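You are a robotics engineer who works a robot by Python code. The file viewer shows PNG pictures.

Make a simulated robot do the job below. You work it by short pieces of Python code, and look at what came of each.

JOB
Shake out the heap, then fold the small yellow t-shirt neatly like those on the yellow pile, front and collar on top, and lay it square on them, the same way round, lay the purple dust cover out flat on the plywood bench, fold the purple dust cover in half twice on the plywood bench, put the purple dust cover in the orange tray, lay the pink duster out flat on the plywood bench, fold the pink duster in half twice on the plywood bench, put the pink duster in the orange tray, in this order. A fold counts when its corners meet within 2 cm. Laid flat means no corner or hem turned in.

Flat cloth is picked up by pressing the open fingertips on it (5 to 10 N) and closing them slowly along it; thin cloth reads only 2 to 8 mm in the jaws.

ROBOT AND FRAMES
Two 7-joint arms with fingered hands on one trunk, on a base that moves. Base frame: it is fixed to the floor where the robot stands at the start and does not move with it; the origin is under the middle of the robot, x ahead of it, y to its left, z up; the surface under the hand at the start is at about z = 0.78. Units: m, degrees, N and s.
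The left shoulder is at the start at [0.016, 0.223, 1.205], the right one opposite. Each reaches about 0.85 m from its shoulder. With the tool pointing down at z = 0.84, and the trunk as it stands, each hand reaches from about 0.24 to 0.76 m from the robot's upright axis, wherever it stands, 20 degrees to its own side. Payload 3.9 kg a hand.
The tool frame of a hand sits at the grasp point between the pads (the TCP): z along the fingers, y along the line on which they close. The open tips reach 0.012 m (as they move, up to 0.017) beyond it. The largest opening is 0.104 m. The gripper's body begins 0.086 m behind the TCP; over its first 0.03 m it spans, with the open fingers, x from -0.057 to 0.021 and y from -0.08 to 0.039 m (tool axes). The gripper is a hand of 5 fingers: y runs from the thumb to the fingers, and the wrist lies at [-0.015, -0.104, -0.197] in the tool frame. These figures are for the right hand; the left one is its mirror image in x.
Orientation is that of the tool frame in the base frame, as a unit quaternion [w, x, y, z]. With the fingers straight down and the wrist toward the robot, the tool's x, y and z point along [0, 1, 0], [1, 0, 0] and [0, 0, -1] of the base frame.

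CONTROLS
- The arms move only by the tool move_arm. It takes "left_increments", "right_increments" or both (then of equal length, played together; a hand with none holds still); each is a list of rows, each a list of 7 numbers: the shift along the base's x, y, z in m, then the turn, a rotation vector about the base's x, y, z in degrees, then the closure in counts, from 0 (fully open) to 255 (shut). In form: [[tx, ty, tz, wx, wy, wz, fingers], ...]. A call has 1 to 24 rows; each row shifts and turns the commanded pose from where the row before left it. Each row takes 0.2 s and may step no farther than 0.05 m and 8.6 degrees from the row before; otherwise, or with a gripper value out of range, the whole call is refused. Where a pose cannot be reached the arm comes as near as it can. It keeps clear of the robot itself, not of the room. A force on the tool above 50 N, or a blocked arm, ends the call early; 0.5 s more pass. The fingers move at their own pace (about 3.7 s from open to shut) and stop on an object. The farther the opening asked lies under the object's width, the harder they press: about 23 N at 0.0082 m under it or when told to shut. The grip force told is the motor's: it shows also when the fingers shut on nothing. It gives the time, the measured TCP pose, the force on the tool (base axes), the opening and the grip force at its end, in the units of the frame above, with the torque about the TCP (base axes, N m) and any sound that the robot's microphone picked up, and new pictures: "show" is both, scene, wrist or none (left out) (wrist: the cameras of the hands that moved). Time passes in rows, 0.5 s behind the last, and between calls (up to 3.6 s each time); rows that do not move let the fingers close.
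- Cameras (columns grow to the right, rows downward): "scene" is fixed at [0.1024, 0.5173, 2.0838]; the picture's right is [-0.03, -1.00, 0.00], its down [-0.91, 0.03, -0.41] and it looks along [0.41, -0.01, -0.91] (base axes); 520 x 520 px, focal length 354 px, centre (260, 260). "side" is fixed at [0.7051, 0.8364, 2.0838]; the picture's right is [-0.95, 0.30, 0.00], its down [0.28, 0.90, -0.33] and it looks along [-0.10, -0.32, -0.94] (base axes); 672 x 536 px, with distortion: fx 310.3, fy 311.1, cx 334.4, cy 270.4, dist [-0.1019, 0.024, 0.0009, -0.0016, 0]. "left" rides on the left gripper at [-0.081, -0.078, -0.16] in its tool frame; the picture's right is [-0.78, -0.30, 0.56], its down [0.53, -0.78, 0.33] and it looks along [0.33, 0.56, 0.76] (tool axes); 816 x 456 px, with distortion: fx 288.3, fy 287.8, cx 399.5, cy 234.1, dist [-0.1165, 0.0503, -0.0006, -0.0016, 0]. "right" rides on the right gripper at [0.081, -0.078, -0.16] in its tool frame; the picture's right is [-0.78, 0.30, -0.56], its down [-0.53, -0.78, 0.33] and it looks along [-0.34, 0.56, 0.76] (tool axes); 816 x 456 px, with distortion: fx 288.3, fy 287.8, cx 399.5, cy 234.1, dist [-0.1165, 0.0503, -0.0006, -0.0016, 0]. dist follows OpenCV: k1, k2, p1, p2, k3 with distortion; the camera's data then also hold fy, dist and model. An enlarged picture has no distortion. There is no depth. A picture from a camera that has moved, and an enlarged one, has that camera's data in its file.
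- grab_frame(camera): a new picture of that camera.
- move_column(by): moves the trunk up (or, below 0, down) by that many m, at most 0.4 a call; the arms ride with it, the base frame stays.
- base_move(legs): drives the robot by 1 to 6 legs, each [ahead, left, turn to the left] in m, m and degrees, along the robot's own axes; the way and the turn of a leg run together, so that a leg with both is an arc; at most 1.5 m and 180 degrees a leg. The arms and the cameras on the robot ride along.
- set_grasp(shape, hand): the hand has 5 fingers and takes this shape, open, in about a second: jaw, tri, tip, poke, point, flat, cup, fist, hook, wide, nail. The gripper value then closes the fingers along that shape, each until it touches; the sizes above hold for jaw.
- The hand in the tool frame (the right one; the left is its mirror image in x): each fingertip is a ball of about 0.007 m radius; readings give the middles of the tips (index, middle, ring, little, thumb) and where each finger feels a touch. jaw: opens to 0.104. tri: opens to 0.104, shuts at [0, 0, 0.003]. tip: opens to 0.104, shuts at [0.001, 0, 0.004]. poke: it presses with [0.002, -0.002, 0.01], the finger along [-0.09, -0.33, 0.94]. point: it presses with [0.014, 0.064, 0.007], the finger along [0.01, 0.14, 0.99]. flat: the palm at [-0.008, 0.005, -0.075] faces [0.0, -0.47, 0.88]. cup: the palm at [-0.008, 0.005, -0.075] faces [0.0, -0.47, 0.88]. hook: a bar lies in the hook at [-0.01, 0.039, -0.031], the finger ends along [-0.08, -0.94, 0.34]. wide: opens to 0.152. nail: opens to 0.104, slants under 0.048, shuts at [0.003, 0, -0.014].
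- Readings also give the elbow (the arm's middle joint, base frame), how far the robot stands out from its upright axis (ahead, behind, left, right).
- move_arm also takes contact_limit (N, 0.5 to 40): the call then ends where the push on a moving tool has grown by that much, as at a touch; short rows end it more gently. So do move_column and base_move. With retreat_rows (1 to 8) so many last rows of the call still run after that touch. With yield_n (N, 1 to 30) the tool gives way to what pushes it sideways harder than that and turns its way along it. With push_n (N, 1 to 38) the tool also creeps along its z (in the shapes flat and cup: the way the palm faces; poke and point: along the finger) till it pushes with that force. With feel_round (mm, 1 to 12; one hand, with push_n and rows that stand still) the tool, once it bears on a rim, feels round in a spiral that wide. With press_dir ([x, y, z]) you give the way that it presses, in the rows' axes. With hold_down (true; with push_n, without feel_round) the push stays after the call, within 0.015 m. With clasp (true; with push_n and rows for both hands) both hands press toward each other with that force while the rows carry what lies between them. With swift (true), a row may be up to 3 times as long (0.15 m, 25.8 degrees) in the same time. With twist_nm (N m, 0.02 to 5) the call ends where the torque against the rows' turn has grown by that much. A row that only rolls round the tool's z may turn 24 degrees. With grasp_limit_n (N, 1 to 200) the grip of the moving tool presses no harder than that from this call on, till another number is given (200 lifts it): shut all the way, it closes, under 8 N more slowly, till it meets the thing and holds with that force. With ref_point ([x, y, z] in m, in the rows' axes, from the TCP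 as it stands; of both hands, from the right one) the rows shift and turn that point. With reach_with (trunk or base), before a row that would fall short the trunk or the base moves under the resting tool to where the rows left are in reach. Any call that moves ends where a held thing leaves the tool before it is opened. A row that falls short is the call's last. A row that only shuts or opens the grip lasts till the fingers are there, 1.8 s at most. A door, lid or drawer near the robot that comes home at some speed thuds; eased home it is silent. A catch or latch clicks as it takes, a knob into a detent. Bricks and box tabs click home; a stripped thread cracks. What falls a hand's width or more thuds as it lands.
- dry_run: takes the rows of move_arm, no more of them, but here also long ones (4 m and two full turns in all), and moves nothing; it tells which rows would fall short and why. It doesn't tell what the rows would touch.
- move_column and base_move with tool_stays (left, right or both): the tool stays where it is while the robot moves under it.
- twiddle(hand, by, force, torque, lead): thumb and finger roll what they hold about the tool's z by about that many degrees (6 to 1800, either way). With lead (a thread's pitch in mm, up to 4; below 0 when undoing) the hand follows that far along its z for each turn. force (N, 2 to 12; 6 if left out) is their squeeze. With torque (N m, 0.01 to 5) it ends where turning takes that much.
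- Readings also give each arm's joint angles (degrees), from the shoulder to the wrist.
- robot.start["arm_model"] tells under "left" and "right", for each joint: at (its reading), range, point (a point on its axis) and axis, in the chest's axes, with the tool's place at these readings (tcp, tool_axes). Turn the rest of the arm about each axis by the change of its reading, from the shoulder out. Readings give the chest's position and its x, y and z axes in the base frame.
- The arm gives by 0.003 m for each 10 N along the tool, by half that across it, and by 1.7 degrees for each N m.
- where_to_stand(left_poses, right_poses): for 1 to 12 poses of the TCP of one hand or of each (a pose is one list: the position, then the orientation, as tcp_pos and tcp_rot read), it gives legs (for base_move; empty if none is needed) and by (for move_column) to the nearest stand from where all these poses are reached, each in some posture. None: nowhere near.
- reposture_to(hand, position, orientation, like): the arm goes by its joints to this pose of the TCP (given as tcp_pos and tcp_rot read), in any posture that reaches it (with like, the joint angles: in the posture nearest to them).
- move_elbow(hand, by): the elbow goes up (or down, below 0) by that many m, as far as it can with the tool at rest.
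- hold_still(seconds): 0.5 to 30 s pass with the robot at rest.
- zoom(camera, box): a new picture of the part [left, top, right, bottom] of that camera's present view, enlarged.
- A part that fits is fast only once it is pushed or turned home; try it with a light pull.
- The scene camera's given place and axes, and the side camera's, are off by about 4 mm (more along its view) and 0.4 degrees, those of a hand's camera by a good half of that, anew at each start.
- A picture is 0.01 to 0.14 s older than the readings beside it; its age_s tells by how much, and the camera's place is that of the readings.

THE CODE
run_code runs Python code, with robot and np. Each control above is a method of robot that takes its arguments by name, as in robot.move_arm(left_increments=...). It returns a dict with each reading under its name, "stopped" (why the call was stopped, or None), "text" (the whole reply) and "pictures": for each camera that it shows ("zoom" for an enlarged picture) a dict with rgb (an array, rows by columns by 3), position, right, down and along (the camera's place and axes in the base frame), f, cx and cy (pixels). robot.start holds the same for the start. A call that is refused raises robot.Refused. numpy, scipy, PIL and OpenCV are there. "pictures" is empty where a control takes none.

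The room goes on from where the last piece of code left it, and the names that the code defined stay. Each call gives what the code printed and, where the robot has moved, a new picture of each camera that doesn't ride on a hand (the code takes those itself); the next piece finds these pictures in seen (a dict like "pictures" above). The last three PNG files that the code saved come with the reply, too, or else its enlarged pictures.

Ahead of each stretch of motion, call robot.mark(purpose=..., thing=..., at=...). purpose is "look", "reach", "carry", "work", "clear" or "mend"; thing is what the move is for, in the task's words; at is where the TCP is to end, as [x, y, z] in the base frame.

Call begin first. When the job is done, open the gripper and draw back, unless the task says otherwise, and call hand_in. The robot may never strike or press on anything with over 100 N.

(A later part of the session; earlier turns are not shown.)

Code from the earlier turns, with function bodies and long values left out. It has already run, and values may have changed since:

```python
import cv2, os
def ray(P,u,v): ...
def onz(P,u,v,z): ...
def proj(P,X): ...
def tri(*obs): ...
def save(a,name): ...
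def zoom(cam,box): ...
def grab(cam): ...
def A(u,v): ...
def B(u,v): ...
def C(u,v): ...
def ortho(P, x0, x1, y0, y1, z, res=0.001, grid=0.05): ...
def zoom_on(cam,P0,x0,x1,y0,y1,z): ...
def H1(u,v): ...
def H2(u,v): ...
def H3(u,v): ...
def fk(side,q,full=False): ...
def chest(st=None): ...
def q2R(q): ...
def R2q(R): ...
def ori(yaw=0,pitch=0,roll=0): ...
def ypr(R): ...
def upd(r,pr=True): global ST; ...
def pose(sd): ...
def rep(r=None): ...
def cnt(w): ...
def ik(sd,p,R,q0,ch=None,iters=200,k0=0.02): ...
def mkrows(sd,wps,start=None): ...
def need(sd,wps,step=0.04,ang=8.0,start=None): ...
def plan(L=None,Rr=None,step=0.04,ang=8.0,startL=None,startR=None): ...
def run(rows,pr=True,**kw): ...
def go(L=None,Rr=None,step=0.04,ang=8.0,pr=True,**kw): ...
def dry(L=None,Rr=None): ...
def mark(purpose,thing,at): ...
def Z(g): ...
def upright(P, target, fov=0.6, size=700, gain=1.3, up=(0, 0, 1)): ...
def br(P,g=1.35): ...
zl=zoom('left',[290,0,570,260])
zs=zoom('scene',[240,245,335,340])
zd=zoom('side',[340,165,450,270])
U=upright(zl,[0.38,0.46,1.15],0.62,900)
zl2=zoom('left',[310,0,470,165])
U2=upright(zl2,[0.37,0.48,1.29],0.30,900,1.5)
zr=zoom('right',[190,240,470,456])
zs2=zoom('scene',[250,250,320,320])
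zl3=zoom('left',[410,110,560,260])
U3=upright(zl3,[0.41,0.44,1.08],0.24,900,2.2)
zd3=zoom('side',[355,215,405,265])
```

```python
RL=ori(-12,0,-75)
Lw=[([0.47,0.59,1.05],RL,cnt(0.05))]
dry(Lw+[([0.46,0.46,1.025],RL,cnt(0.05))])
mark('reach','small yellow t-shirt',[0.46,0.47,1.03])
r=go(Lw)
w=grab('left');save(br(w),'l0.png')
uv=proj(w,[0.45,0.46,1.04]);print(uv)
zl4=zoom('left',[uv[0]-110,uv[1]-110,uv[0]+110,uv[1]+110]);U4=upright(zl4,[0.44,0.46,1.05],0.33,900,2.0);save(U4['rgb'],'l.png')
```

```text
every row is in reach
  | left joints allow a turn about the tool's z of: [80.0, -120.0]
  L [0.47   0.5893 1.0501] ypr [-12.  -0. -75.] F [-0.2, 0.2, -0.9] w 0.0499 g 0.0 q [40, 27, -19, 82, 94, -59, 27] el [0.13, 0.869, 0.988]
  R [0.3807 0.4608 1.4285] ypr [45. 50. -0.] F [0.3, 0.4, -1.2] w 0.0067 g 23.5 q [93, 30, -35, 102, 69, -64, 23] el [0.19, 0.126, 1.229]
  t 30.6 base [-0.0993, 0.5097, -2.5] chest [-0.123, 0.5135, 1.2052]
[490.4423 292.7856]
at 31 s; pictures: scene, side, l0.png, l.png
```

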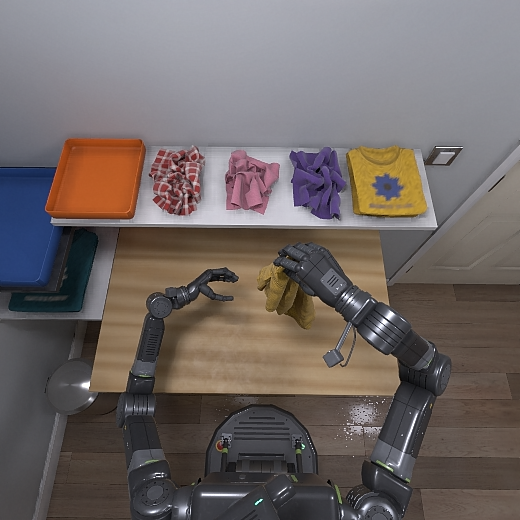

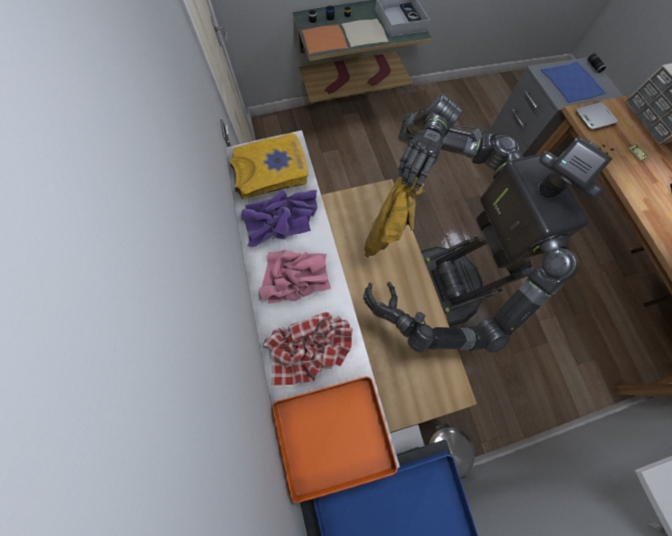

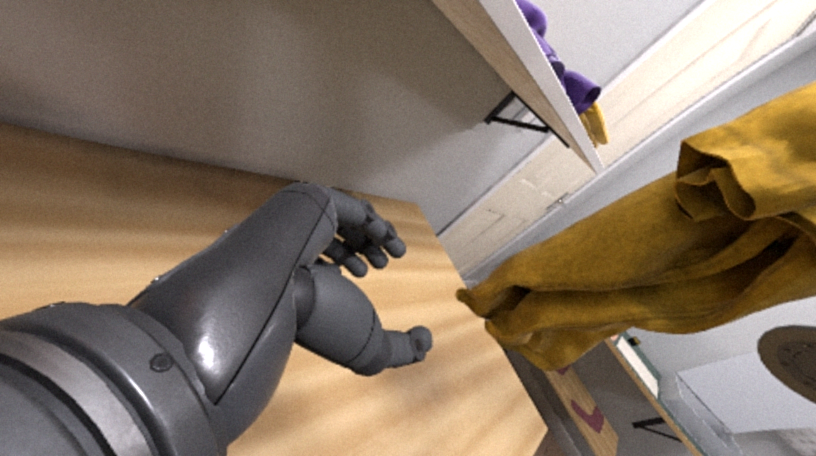

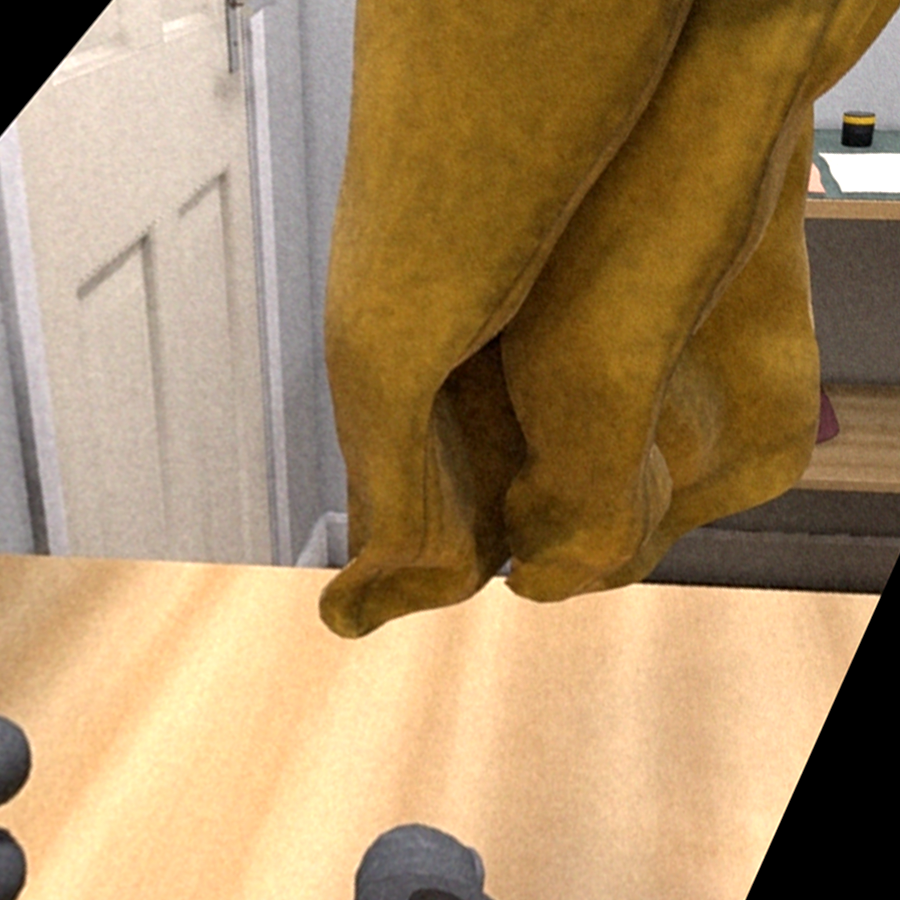

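```python
print('A nub',tri((U3,215,690),(U4,348,636)))
print('A seam at hem',tri((U3,243,640),(U4,424,560)))
print('A seam kink',tri((U3,232,485),(U4,437,395)))
print('B seam hem',tri((U3,410,695),(U4,607,582)))
print('B seam kink',tri((U3,425,500),(U4,657,415)))
print('B left nub',tri((U3,342,670),(U4,505,583)))
print('B left',tri((U3,356,465),(U4,503,350)))
print('center',tri((U3,768,630),(U4,808,475)))
for uv in((326,340),(350,520),(505,500),(470,590)):
    o,d=ray(U4,*uv);print(uv,[o+d*(y-o[1])/d[1] for y in (0.47,0.44)])
```

```text
A nub (array([0.4613, 0.4794, 1.0126]), [0.0007, 0.0007])
A seam at hem (array([0.4438, 0.4865, 1.0348]), [0.0015, 0.0015])
A seam kink (array([0.4404, 0.4936, 1.0773]), [0.0013, 0.0013])
B seam hem (array([0.4045, 0.4661, 1.0206]), [0.0007, 0.0007])
B seam kink (array([0.3967, 0.4724, 1.0709]), [0.0061, 0.0061])
B left nub (array([0.4272, 0.4665, 1.0211]), [0.0004, 0.0004])
B left (array([0.4288, 0.4573, 1.0748]), [0.002, 0.002])
center (array([0.3442, 0.3796, 1.0171]), [0.0062, 0.0062])
(326, 340) [array([0.4651, 0.47  , 1.0784]), array([0.4698, 0.44  , 1.0682])]
(350, 520) [array([0.4613, 0.47  , 1.0371]), array([0.4656, 0.44  , 1.0222])]
(505, 500) [array([0.4275, 0.47  , 1.0429]), array([0.428 , 0.44  , 1.0287])]
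(470, 590) [array([0.4349, 0.47  , 1.0206]), array([0.4363, 0.44  , 1.0038])]
at 31 s; pictures: none, as the robot has not moved
```

```python
RL=ori(-3,0,-78)
mark('reach','small yellow t-shirt',[0.455,0.465,1.037])
r=go([([0.457,0.515,1.043],RL,cnt(0.036),3),([0.455,0.465,1.037],RL,None,4)])
def wz(sd,name,half=110,g=1.8):
    z_=zoom(sd,[408-half*1.4,290-half,408+half*1.4,290+half]);save(br(z_,g),name);return z_
wz('left','l.png')
zd3=zoom('side',[345,225,405,285]);save(br(zd3,1.4),'d.png')
```

```text
| left joints allow a turn about the tool's z of: [110.0, -150.0]
  L [0.4554 0.465  1.0371] ypr [ -3.  -0. -78.] F [-0.4, 0.2, -0.9] w 0.0372 g 0.1 q [35, 16, -28, 93, 66, -41, 51] el [0.118, 0.81, 0.951]
  R [0.3814 0.4597 1.4282] ypr [45. 50.  0.] F [0.3, 0.6, -1.3] w 0.0067 g 23.5 q [93, 30, -35, 102, 69, -64, 23] el [0.19, 0.126, 1.229]
  t 33.3 base [-0.0993, 0.5097, -2.5] chest [-0.1229, 0.5126, 1.2052]
at 33 s; pictures: scene, side, l.png, d.png
```

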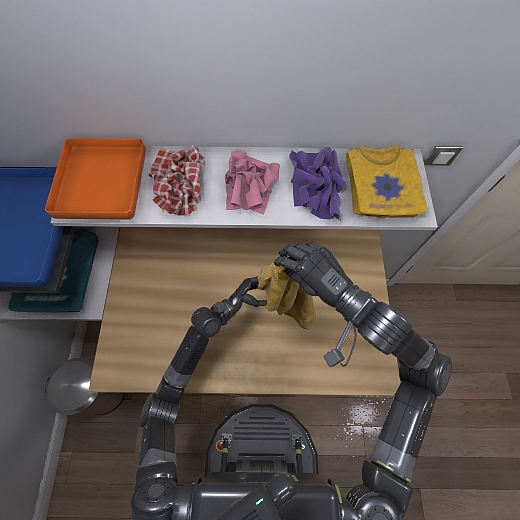

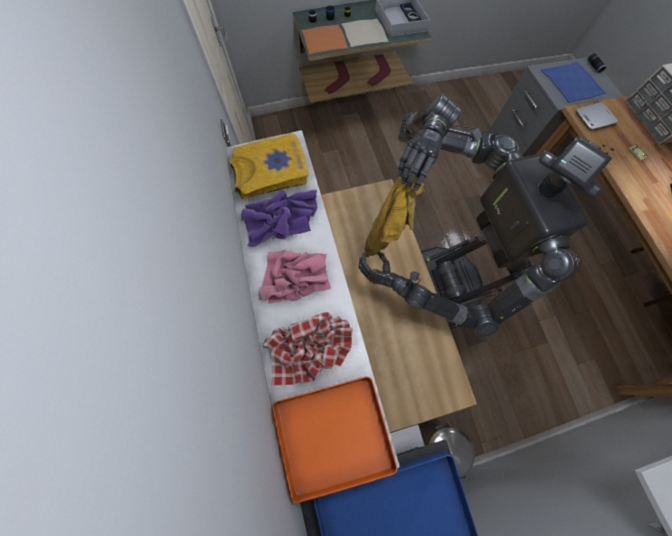

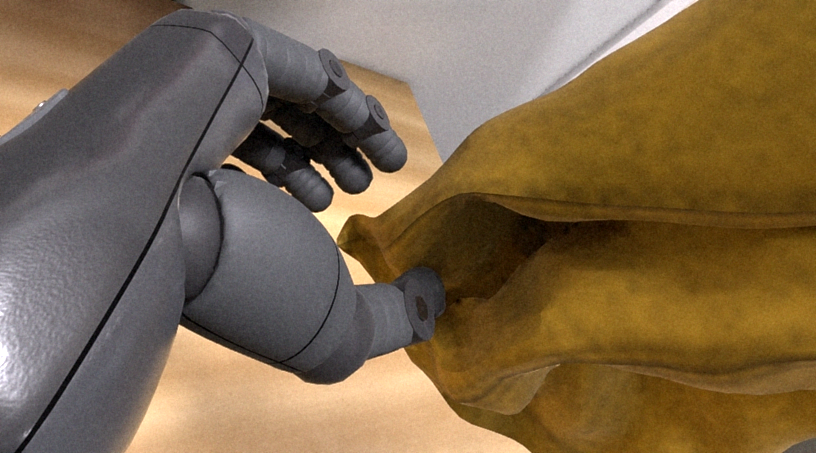

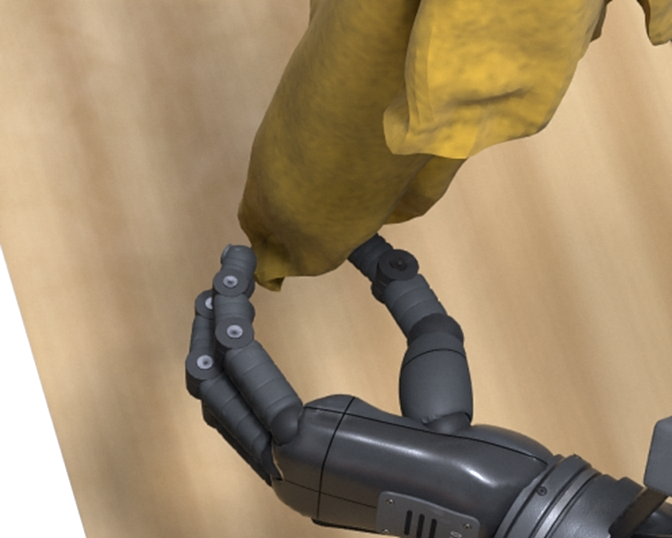

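```python
mark('work','small yellow t-shirt',[0.455,0.459,1.037])
r=go([([0.455,0.459,1.037],RL,cnt(0.025),2),(None,None,255,3)])
wz('left','l.png')
zd3=zoom('side',[345,225,405,285]);save(br(zd3,1.4),'d.png')
```

```text
| left joints allow a turn about the tool's z of: [110.0, -140.0]
  L [0.4546 0.4593 1.0368] ypr [ -3.  -0. -78.] F [-0.3, 0.3, -0.9] w 0.0106 g 22.4 q [35, 16, -28, 93, 65, -41, 52] el [0.118, 0.806, 0.95]
  R [0.3814 0.4597 1.4282] ypr [45. 50.  0.] F [0.1, 0.7, -1.3] w 0.0067 g 23.0 q [93, 30, -35, 102, 69, -64, 23] el [0.19, 0.126, 1.229]
  t 35.1 base [-0.0993, 0.5097, -2.5] chest [-0.1229, 0.5126, 1.2052]
at 35 s; pictures: scene, side, l.png, d.png
```

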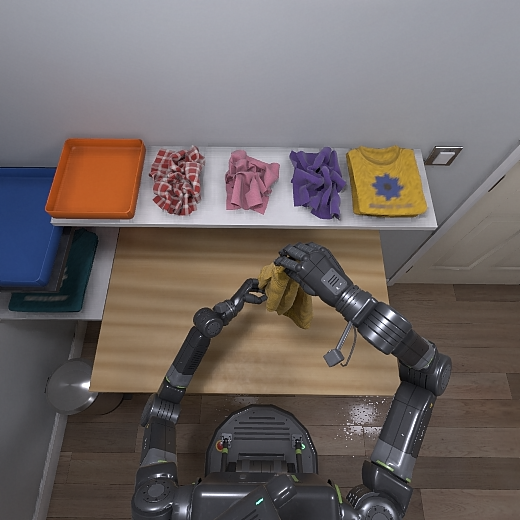

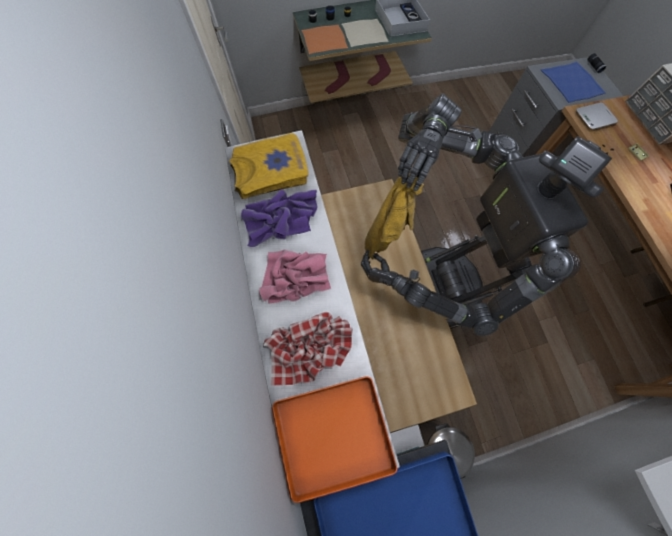

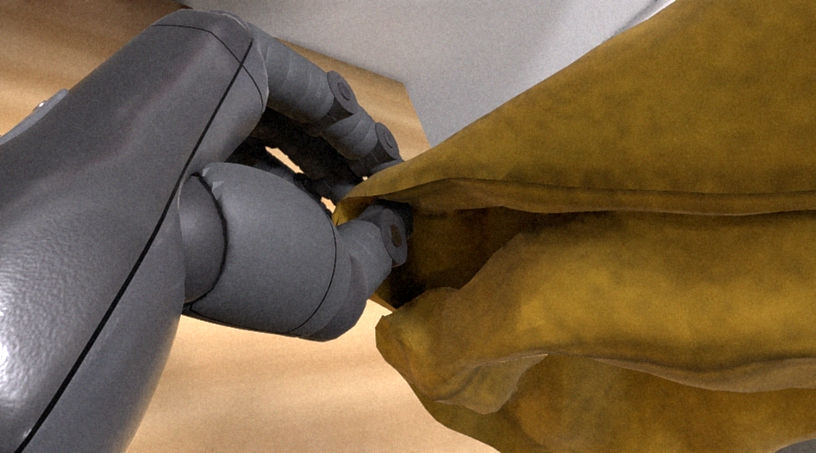

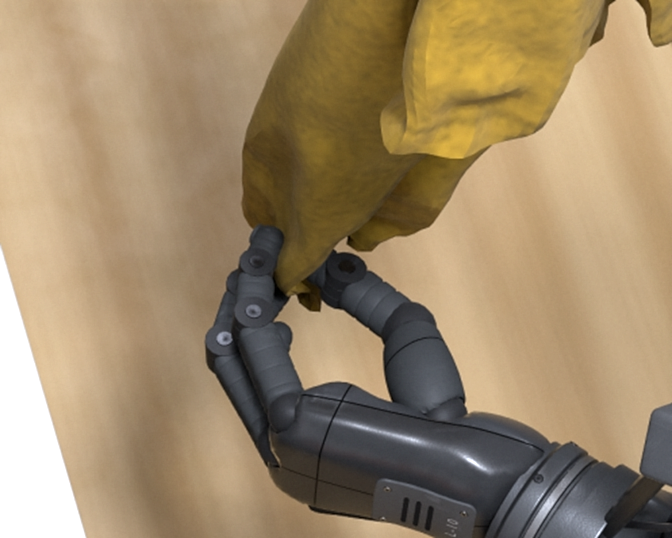

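```python
Lw=[([0.46,0.61,1.17],ori(-3,20,-75),None),([0.42,0.63,1.39],ori(-3,55,-70),None)]
Rw=[([0.32,0.40,1.33],ori(50,45),None),([0.33,0.44,1.10],ori(55,35),None)]
dry(Lw,Rw)
mark('work','small yellow t-shirt',Lw[-1][0])
r=go(Lw[:1],Rw[:1],step=0.035)
zs=zoom('scene',[200,235,340,375]);save(br(zs,1.2),'s0.png')
r=go(Lw[1:],Rw[1:],step=0.035)
zs=zoom('scene',[170,225,330,385]);save(br(zs,1.2),'s.png')
w=grab('right');save(br(w,1.2),'r.png')
```

```text
every row is in reach
  | left joints allow a turn about the tool's z of: [110.0, -170.0]
  | right joints allow a turn about the tool's z of: [150.0, -190.0]
  L [0.4605 0.61   1.1697] ypr [ -3.  20. -75.] F [-0.5, -0.1, -1.0] w 0.0036 g 22.5 q [40, 31, -14, 98, 88, -47, 31] el [0.123, 0.892, 0.998]
  R [0.3194 0.4017 1.3301] ypr [50. 45. -0.] F [0.4, 0.5, -1.5] w 0.0067 g 23.2 q [76, 46, -27, 121, 82, -62, 19] el [0.126, 0.049, 1.161]
  t 39.0 base [-0.0993, 0.5097, -2.5] chest [-0.1233, 0.513, 1.2055]
  | left joints allow a turn about the tool's z of: [160.0, -190.0]
  | right joints allow a turn about the tool's z of: [80.0, -190.0]
  L [0.4194 0.6306 1.3903] ypr [ -3.  55. -70.] F [-0.4, 0.1, -1.5] w 0.0036 g 23.0 q [60, 31, -8, 101, 89, -46, 18] el [0.183, 0.889, 1.075]
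  R [0.3295 0.4407 1.1005] ypr [55. 35.  0.] F [0.2, 0.3, -0.9] w 0.0055 g 23.0 q [48, 47, -37, 126, 70, -48, 5] el [0.076, 0.05, 1.058]
  t 41.9 base [-0.0993, 0.5097, -2.5] chest [-0.1233, 0.5131, 1.2055]
at 42 s; pictures: scene, side, s0.png, s.png, r.png
```

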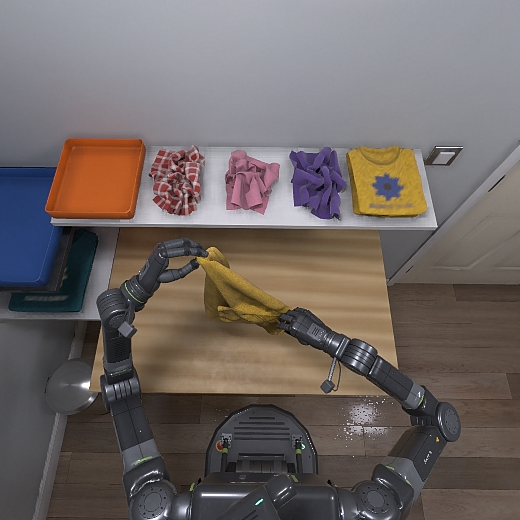

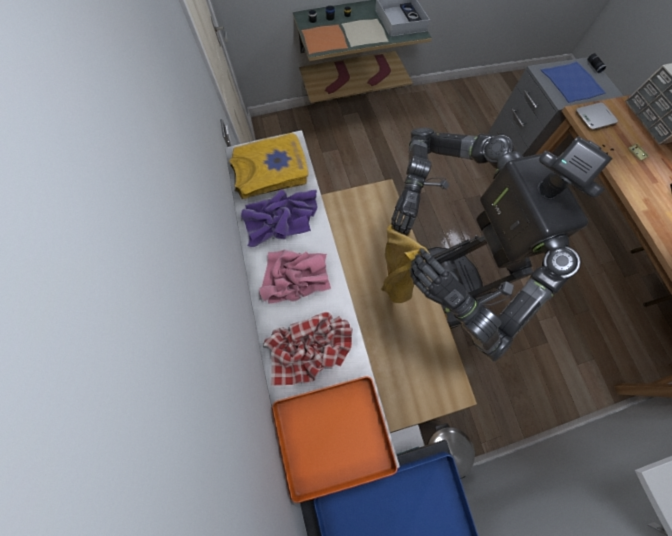

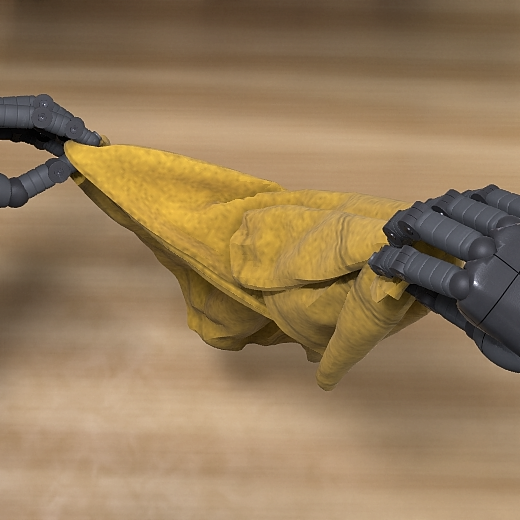

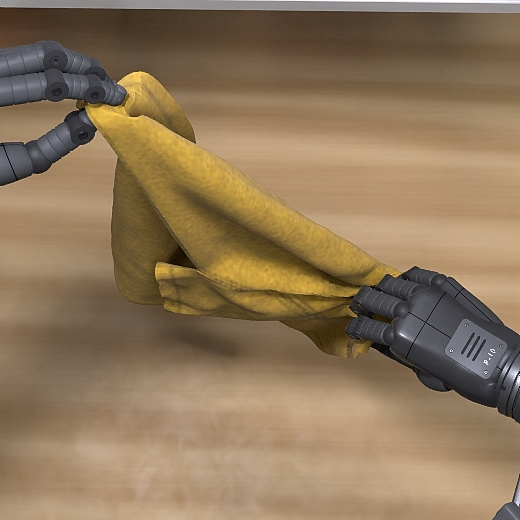

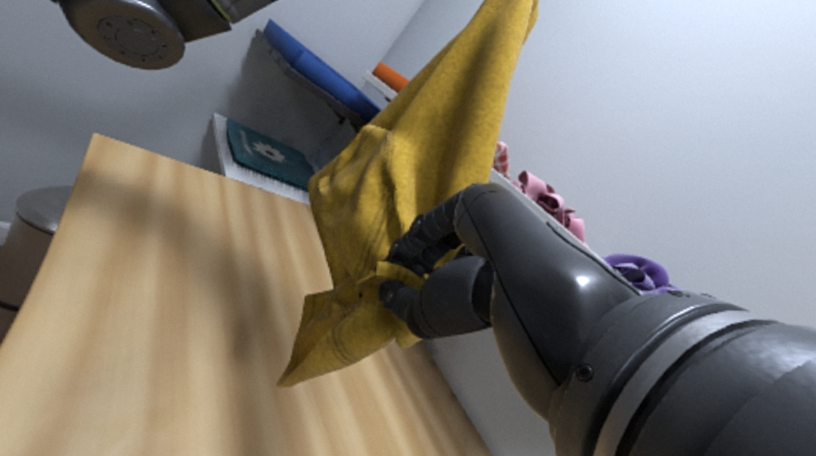

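```python
mark('clear','small yellow t-shirt',[0.33,0.38,1.12])
r=go(Rr=[(None,None,cnt(0.05),2),([0.32,0.37,1.12],ori(55,35),cnt(0.05),3)])
w=grab('right');save(br(w,1.2),'r.png')
zs=zoom('scene',[170,225,290,345]);save(br(zs,1.2),'s.png')
zd=zoom('side',[350,225,460,325]);save(br(zd,1.3),'d.png')
```

```text
| right joints allow a turn about the tool's z of: [140.0, -190.0]
  L [0.4192 0.6299 1.3909] ypr [ -3.  55. -70.] F [-0.5, 0.1, -1.5] w 0.0036 g 23.0 q [60, 31, -8, 101, 89, -46, 18] el [0.183, 0.888, 1.075]
  R [0.3194 0.3699 1.12  ] ypr [55. 35.  0.] F [0.0, 0.1, -0.3] w 0.0506 g 0.0 q [44, 60, -29, 126, 89, -45, -7] el [0.025, 0.005, 1.09]
  t 44.5 base [-0.0993, 0.5097, -2.5] chest [-0.1236, 0.5127, 1.2054]
at 45 s; pictures: scene, side, r.png, s.png, d.png
```

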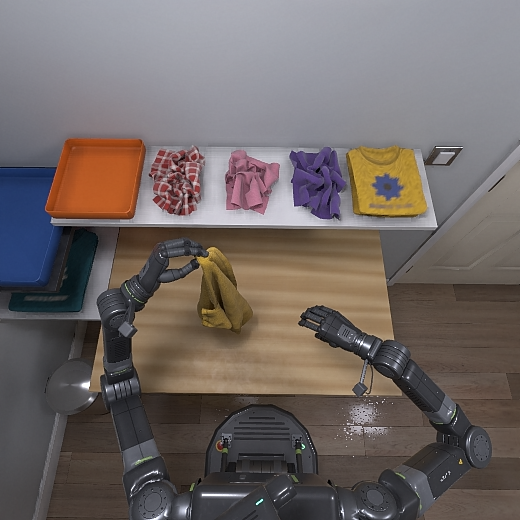

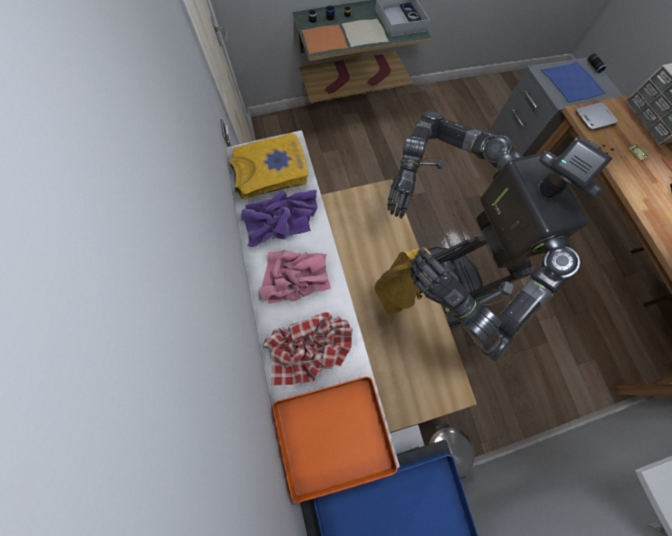

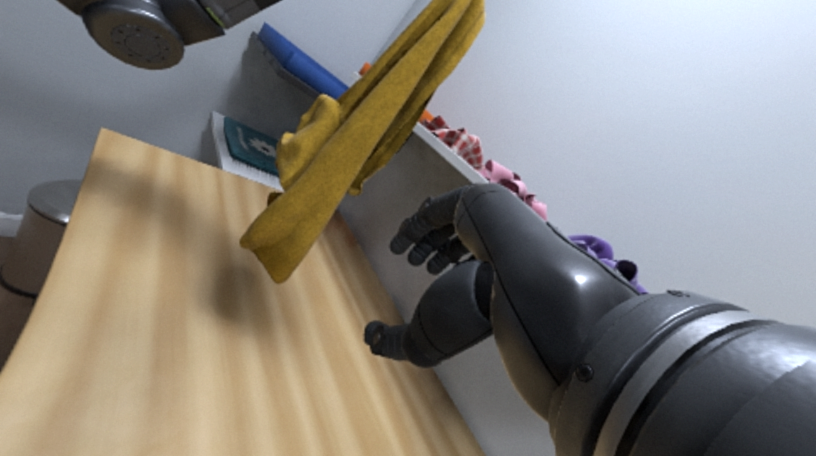

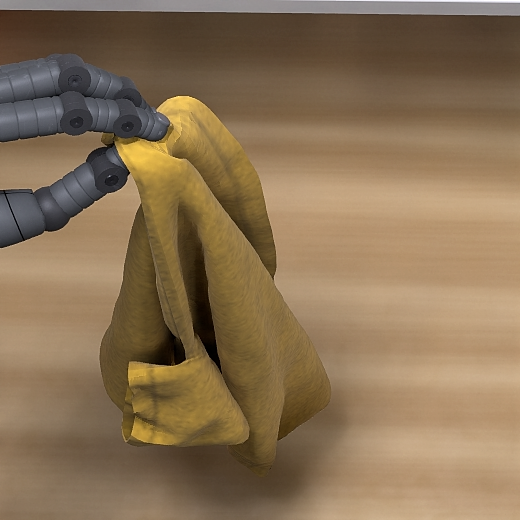

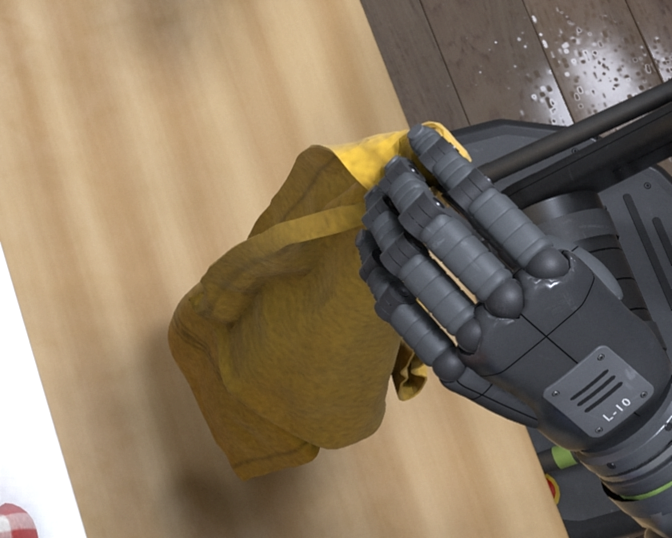

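```python
zr=zoom('right',[225,0,505,295]);V1=upright(zr,[0.42,0.62,1.13],0.62,1000,1.7);save(V1['rgb'],'r.png')
zr2=zoom('right',[290,80,440,220]);V2=upright(zr2,[0.46,0.62,1.10],0.25,900,1.9);save(V2['rgb'],'r2.png')
w=grab('left');save(br(w,1.4),'l.png')
```

```text
at 49 s; pictures: r.png, r2.png, l.png
```

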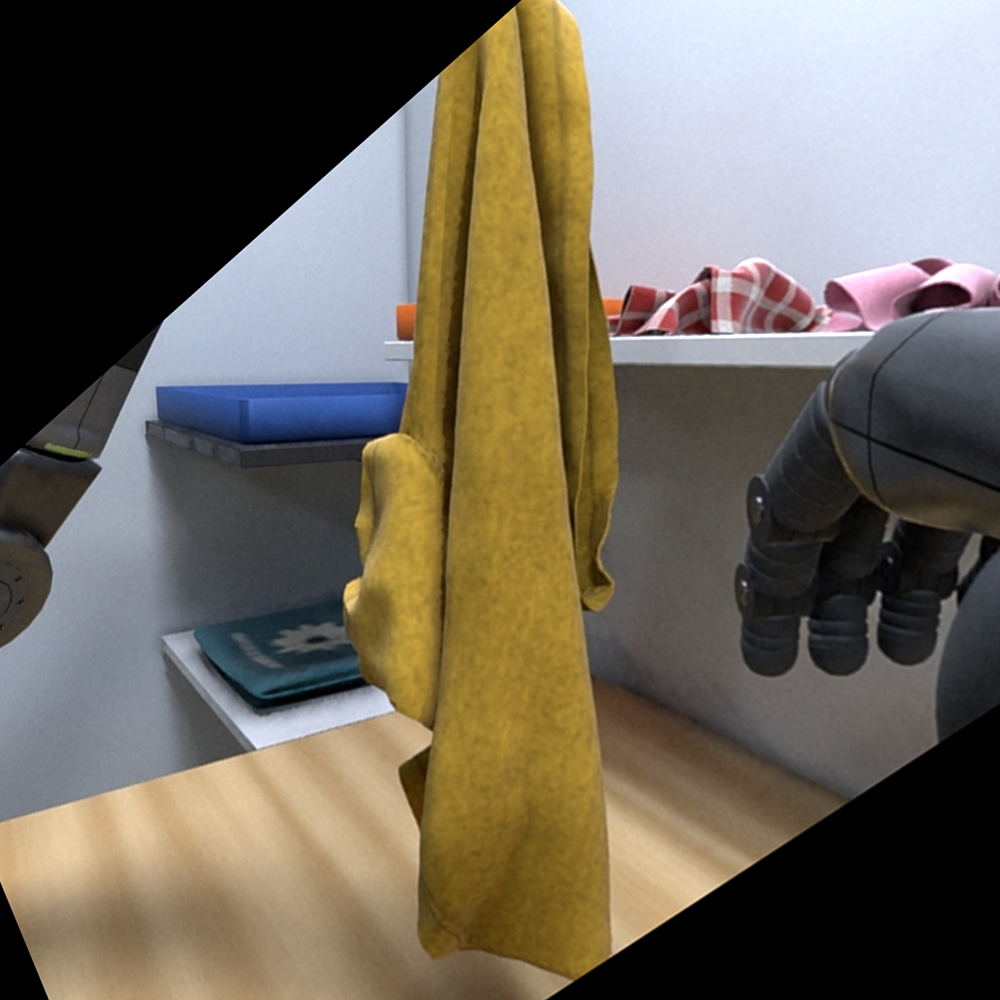

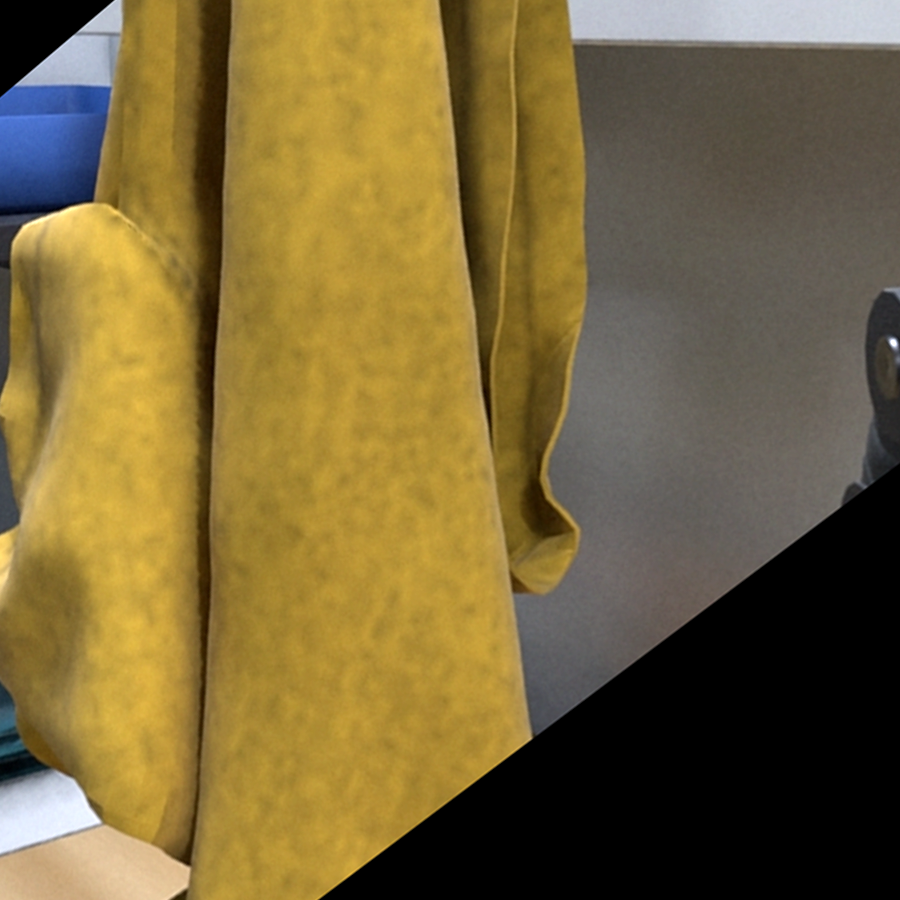

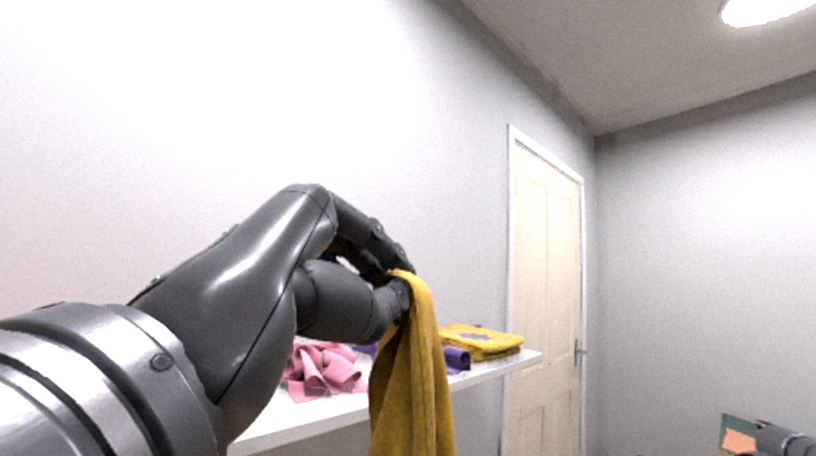

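```python
zd=zoom('side',[368,255,428,325]);zs=zoom('scene',[185,240,265,340])
def epi(P,uv,Q,zr_,im,col,n=9):
    o,d=ray(P,*uv);out=[]
    for t in np.linspace(*zr_,n):
        X=o+d*t;q=proj(Q,X);cv2.circle(im,(int(q[0]),int(q[1])),2,col,-1);cv2.putText(im,'%.2f'%t,(int(q[0])+3,int(q[1])),0,0.35,col,1);out.append((round(t,3),X))
    return out
im=br(zd,1.6).astype(np.uint8).copy();im2=br(zs,1.2).astype(np.uint8).copy()
for uv,col in(((578,540),(255,0,0)),((535,592),(0,0,255))):
    for o_ in epi(V2,uv,zd,(0.42,0.58),im,col):print(o_)
    epi(V2,uv,zs,(0.42,0.58),im2,col)
save(cv2.resize(im,None,fx=1.6,fy=1.6),'d.png');save(cv2.resize(im2,None,fx=1.5,fy=1.5),'s.png')
```

```text
(np.float64(0.42), array([0.4545, 0.569 , 1.0885]))
(np.float64(0.44), array([0.4683, 0.5824, 1.0829]))
(np.float64(0.46), array([0.482 , 0.5957, 1.0773]))
(np.float64(0.48), array([0.4958, 0.6091, 1.0717]))
(np.float64(0.5), array([0.5096, 0.6225, 1.0661]))
(np.float64(0.52), array([0.5234, 0.6358, 1.0605]))
(np.float64(0.54), array([0.5371, 0.6492, 1.0548]))
(np.float64(0.56), array([0.5509, 0.6626, 1.0492]))
(np.float64(0.58), array([0.5647, 0.676 , 1.0436]))
(np.float64(0.42), array([0.445 , 0.5734, 1.0768]))
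(np.float64(0.44), array([0.4583, 0.587 , 1.0706]))
(np.float64(0.46), array([0.4717, 0.6006, 1.0645]))
(np.float64(0.48), array([0.485 , 0.6141, 1.0583]))
(np.float64(0.5), array([0.4983, 0.6277, 1.0521]))
(np.float64(0.52), array([0.5116, 0.6413, 1.046 ]))
(np.float64(0.54), array([0.525 , 0.6549, 1.0398]))
(np.float64(0.56), array([0.5383, 0.6685, 1.0336]))
(np.float64(0.58), array([0.5516, 0.682 , 1.0275]))
at 49 s; pictures: d.png, s.png
```

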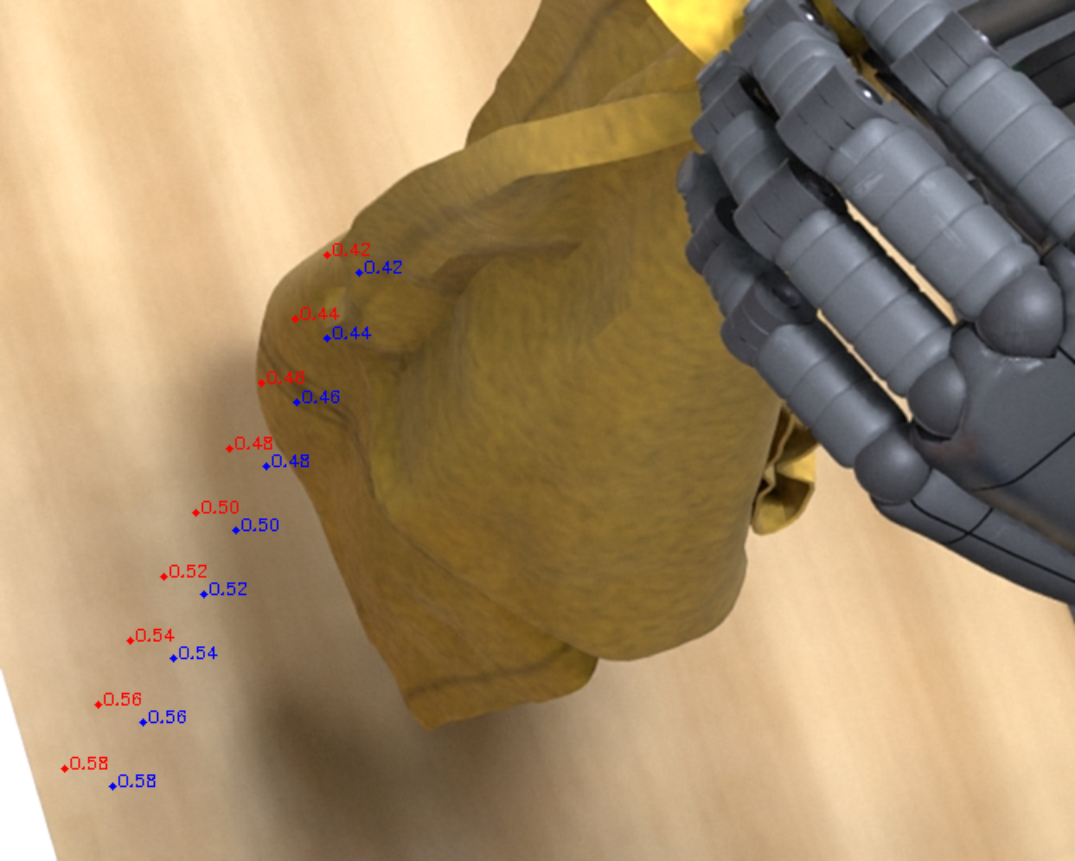

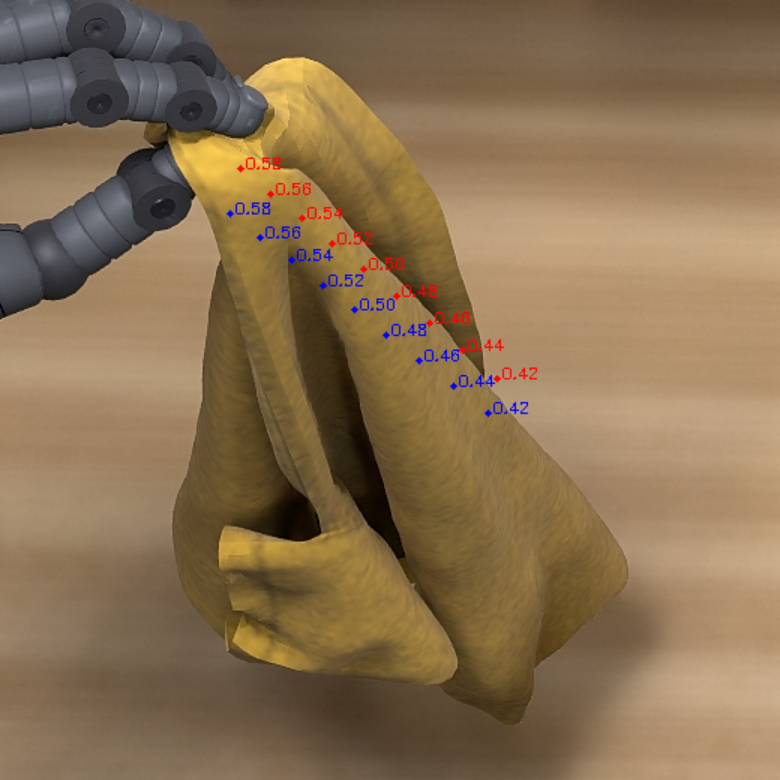

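```python
RR=ori(12,0,82)
Rw=[([0.475,0.47,1.10],RR,cnt(0.04))]
dry(Rr=Rw+[([0.455,0.60,1.09],RR,cnt(0.04))])
mark('reach','small yellow t-shirt',[0.455,0.595,1.09])
r=go(Rr=Rw)
w=grab('right');save(br(w),'r0.png')
uv=proj(w,[0.455,0.58,1.10]);print(uv)
zr3=zoom('right',[uv[0]-100,uv[1]-100,uv[0]+100,uv[1]+100]);V3=upright(zr3,[0.45,0.58,1.10],0.30,900,1.8);save(V3['rgb'],'r.png')
```

```text
every row is in reach
  | right joints allow a turn about the tool's z of: [110.0, -70.0]
  L [0.4188 0.6307 1.391 ] ypr [ -3.  55. -70.] F [-0.8, 0.1, -1.5] w 0.0036 g 23.3 q [60, 31, -8, 102, 89, -46, 18] el [0.183, 0.889, 1.075]
  R [0.4744 0.4704 1.0997] ypr [12. -0. 82.] F [-0.5, 0.0, -0.4] w 0.0408 g 0.0 q [52, 27, -38, 78, 108, -46, 29] el [0.143, 0.143, 1.03]
  t 52.2 base [-0.0993, 0.5097, -2.5] chest [-0.1226, 0.5134, 1.2053]
[320.2386 297.5469]
at 52 s; pictures: scene, side, r0.png, r.png
```

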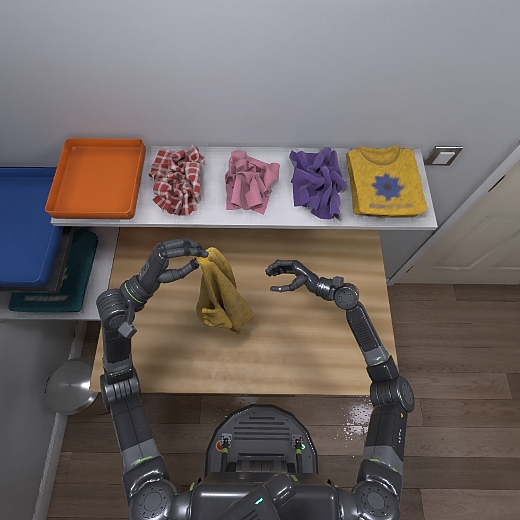

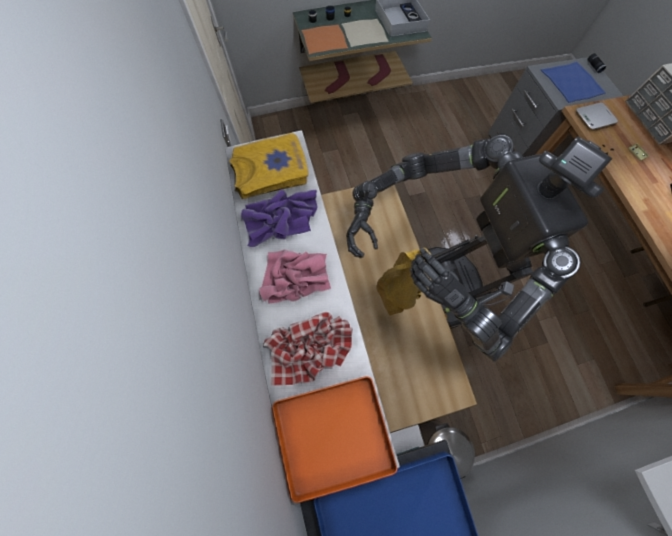

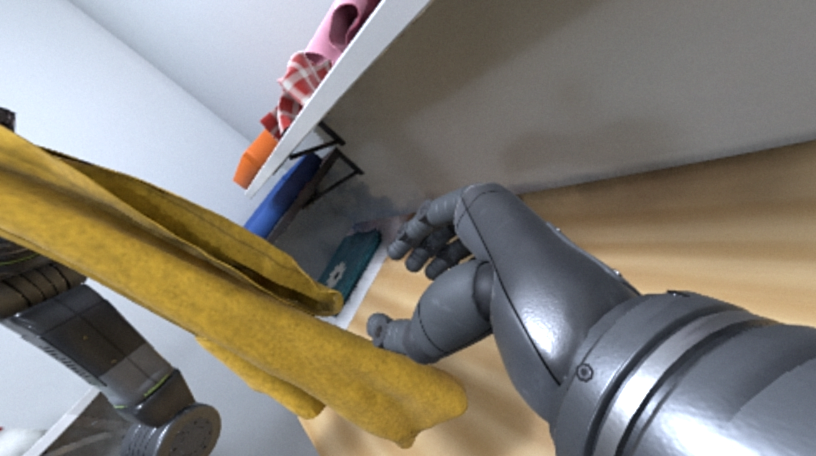

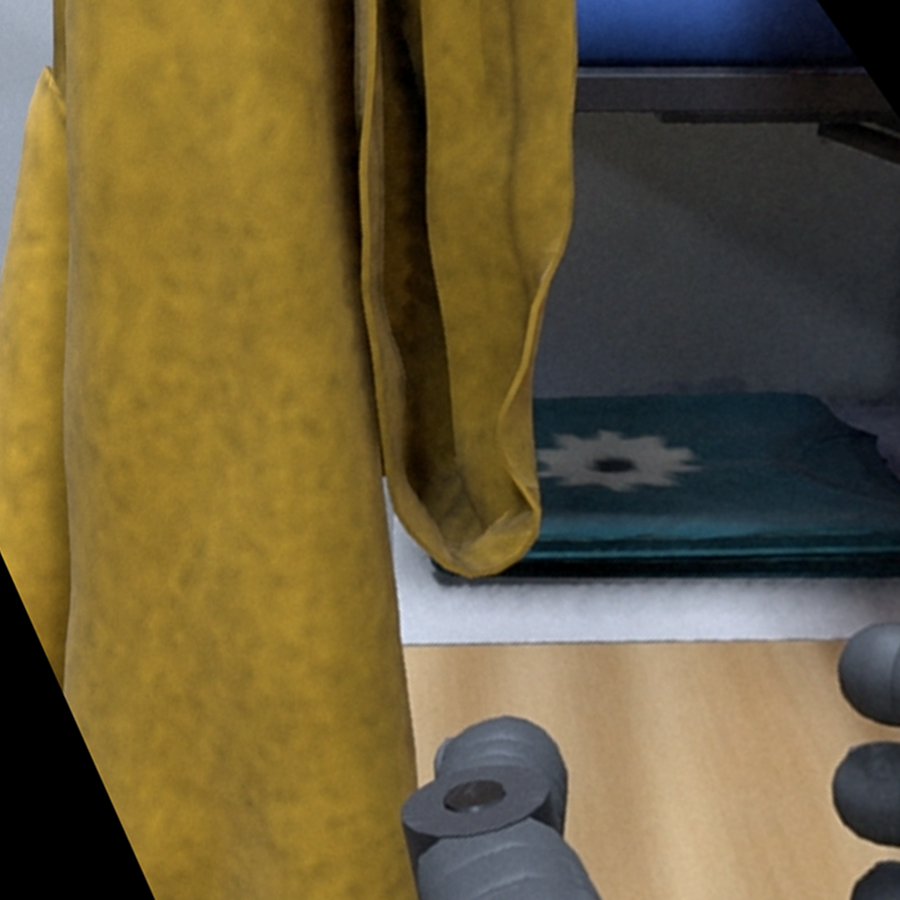

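```python
print(tri((V2,578,540),(V3,540,515)),tri((V2,535,592),(V3,470,576)),tri((V2,492,400),(V3,372,330)))
zd=zoom('side',[368,255,428,325]);im=br(zd,1.7).astype(np.uint8).copy()
for uv,col in(((540,515),(255,0,0)),((470,576),(0,0,255)),((385,480),(0,255,0))):
    for o_ in epi(V3,uv,zd,(0.26,0.34),im,col,5):print(o_)
save(cv2.resize(im,None,fx=1.6,fy=1.6),'d.png')
```

```text
(array([0.4682, 0.5826, 1.0837]), [0.0009, 0.0009]) (array([0.4542, 0.5826, 1.0722]), [0.0004, 0.0004]) (array([0.4354, 0.5784, 1.1238]), [0.0009, 0.0009])
(np.float64(0.26), array([0.4632, 0.5474, 1.0999]))
(np.float64(0.28), array([0.4658, 0.5656, 1.0921]))
(np.float64(0.3), array([0.4683, 0.5838, 1.0842]))
(np.float64(0.32), array([0.4708, 0.602 , 1.0764]))
(np.float64(0.34), array([0.4733, 0.6203, 1.0685]))
(np.float64(0.26), array([0.4509, 0.5443, 1.0901]))
(np.float64(0.28), array([0.4525, 0.5623, 1.0815]))
(np.float64(0.3), array([0.454 , 0.5803, 1.0729]))
(np.float64(0.32), array([0.4556, 0.5983, 1.0643]))
(np.float64(0.34), array([0.4571, 0.6163, 1.0557]))
(np.float64(0.26), array([0.4367, 0.5518, 1.1054]))
(np.float64(0.28), array([0.4372, 0.5704, 1.098 ]))
(np.float64(0.3), array([0.4376, 0.5889, 1.0906]))
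(np.float64(0.32), array([0.4381, 0.6075, 1.0831]))
(np.float64(0.34), array([0.4386, 0.6261, 1.0757]))
at 53 s; pictures: d.png
```

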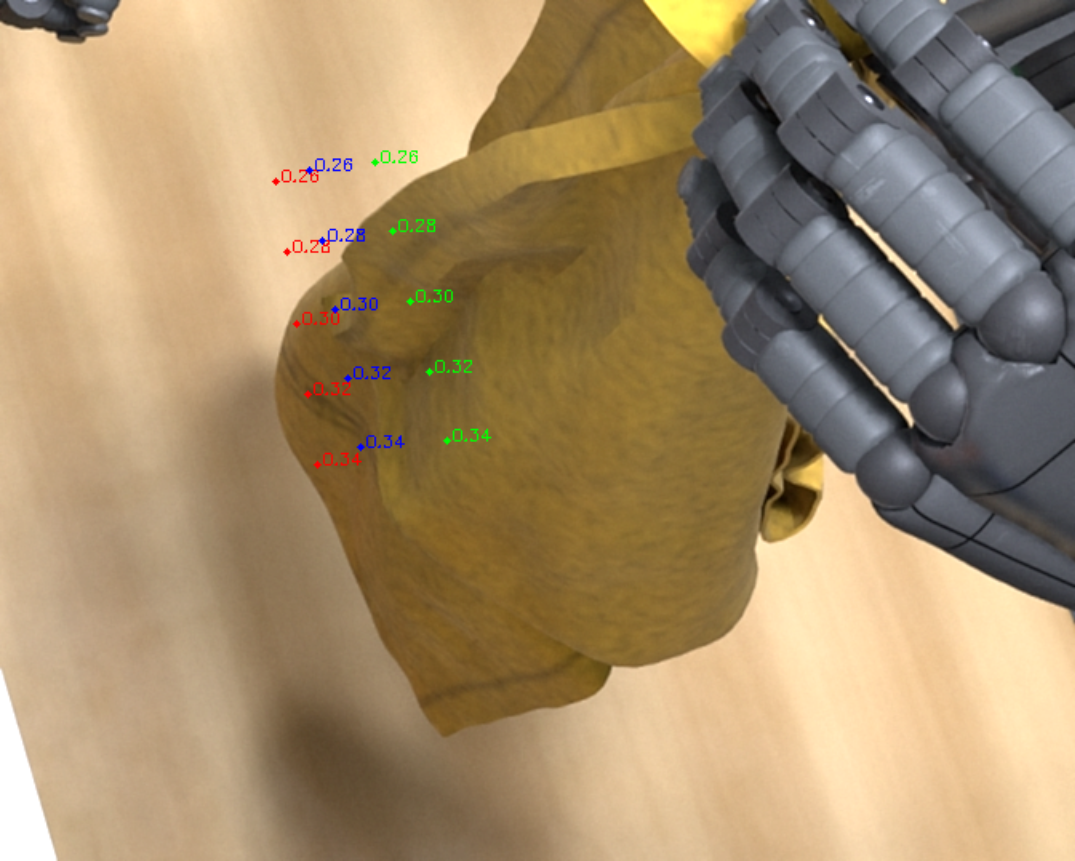

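```python
RR=ori(28,0,85)
mark('reach','small yellow t-shirt',[0.452,0.602,1.089])
r=go(Rr=[([0.472,0.56,1.062],RR,cnt(0.044),3),([0.452,0.60,1.062],RR,None,3),([0.452,0.602,1.089],RR,None,2)])
wz('right','r.png',g=1.6)
zd=zoom('side',[350,235,420,315]);save(br(zd,1.6),'d.png')
```

```text
| right joints allow a turn about the tool's z of: [80.0, -50.0]
  L [0.4193 0.6316 1.3906] ypr [ -3.  55. -70.] F [-0.4, 0.0, -1.5] w 0.0036 g 23.2 q [60, 31, -8, 102, 89, -46, 18] el [0.183, 0.889, 1.075]
  R [0.4527 0.6012 1.0883] ypr [28. -0. 85.] F [-0.1, 0.1, -0.4] w 0.0442 g 0.0 q [57, 8, -41, 61, 113, -55, 17] el [0.184, 0.246, 1.036]
  t 55.7 base [-0.0993, 0.5097, -2.5] chest [-0.1222, 0.5143, 1.2053]
at 56 s; pictures: scene, side, r.png, d.png
```

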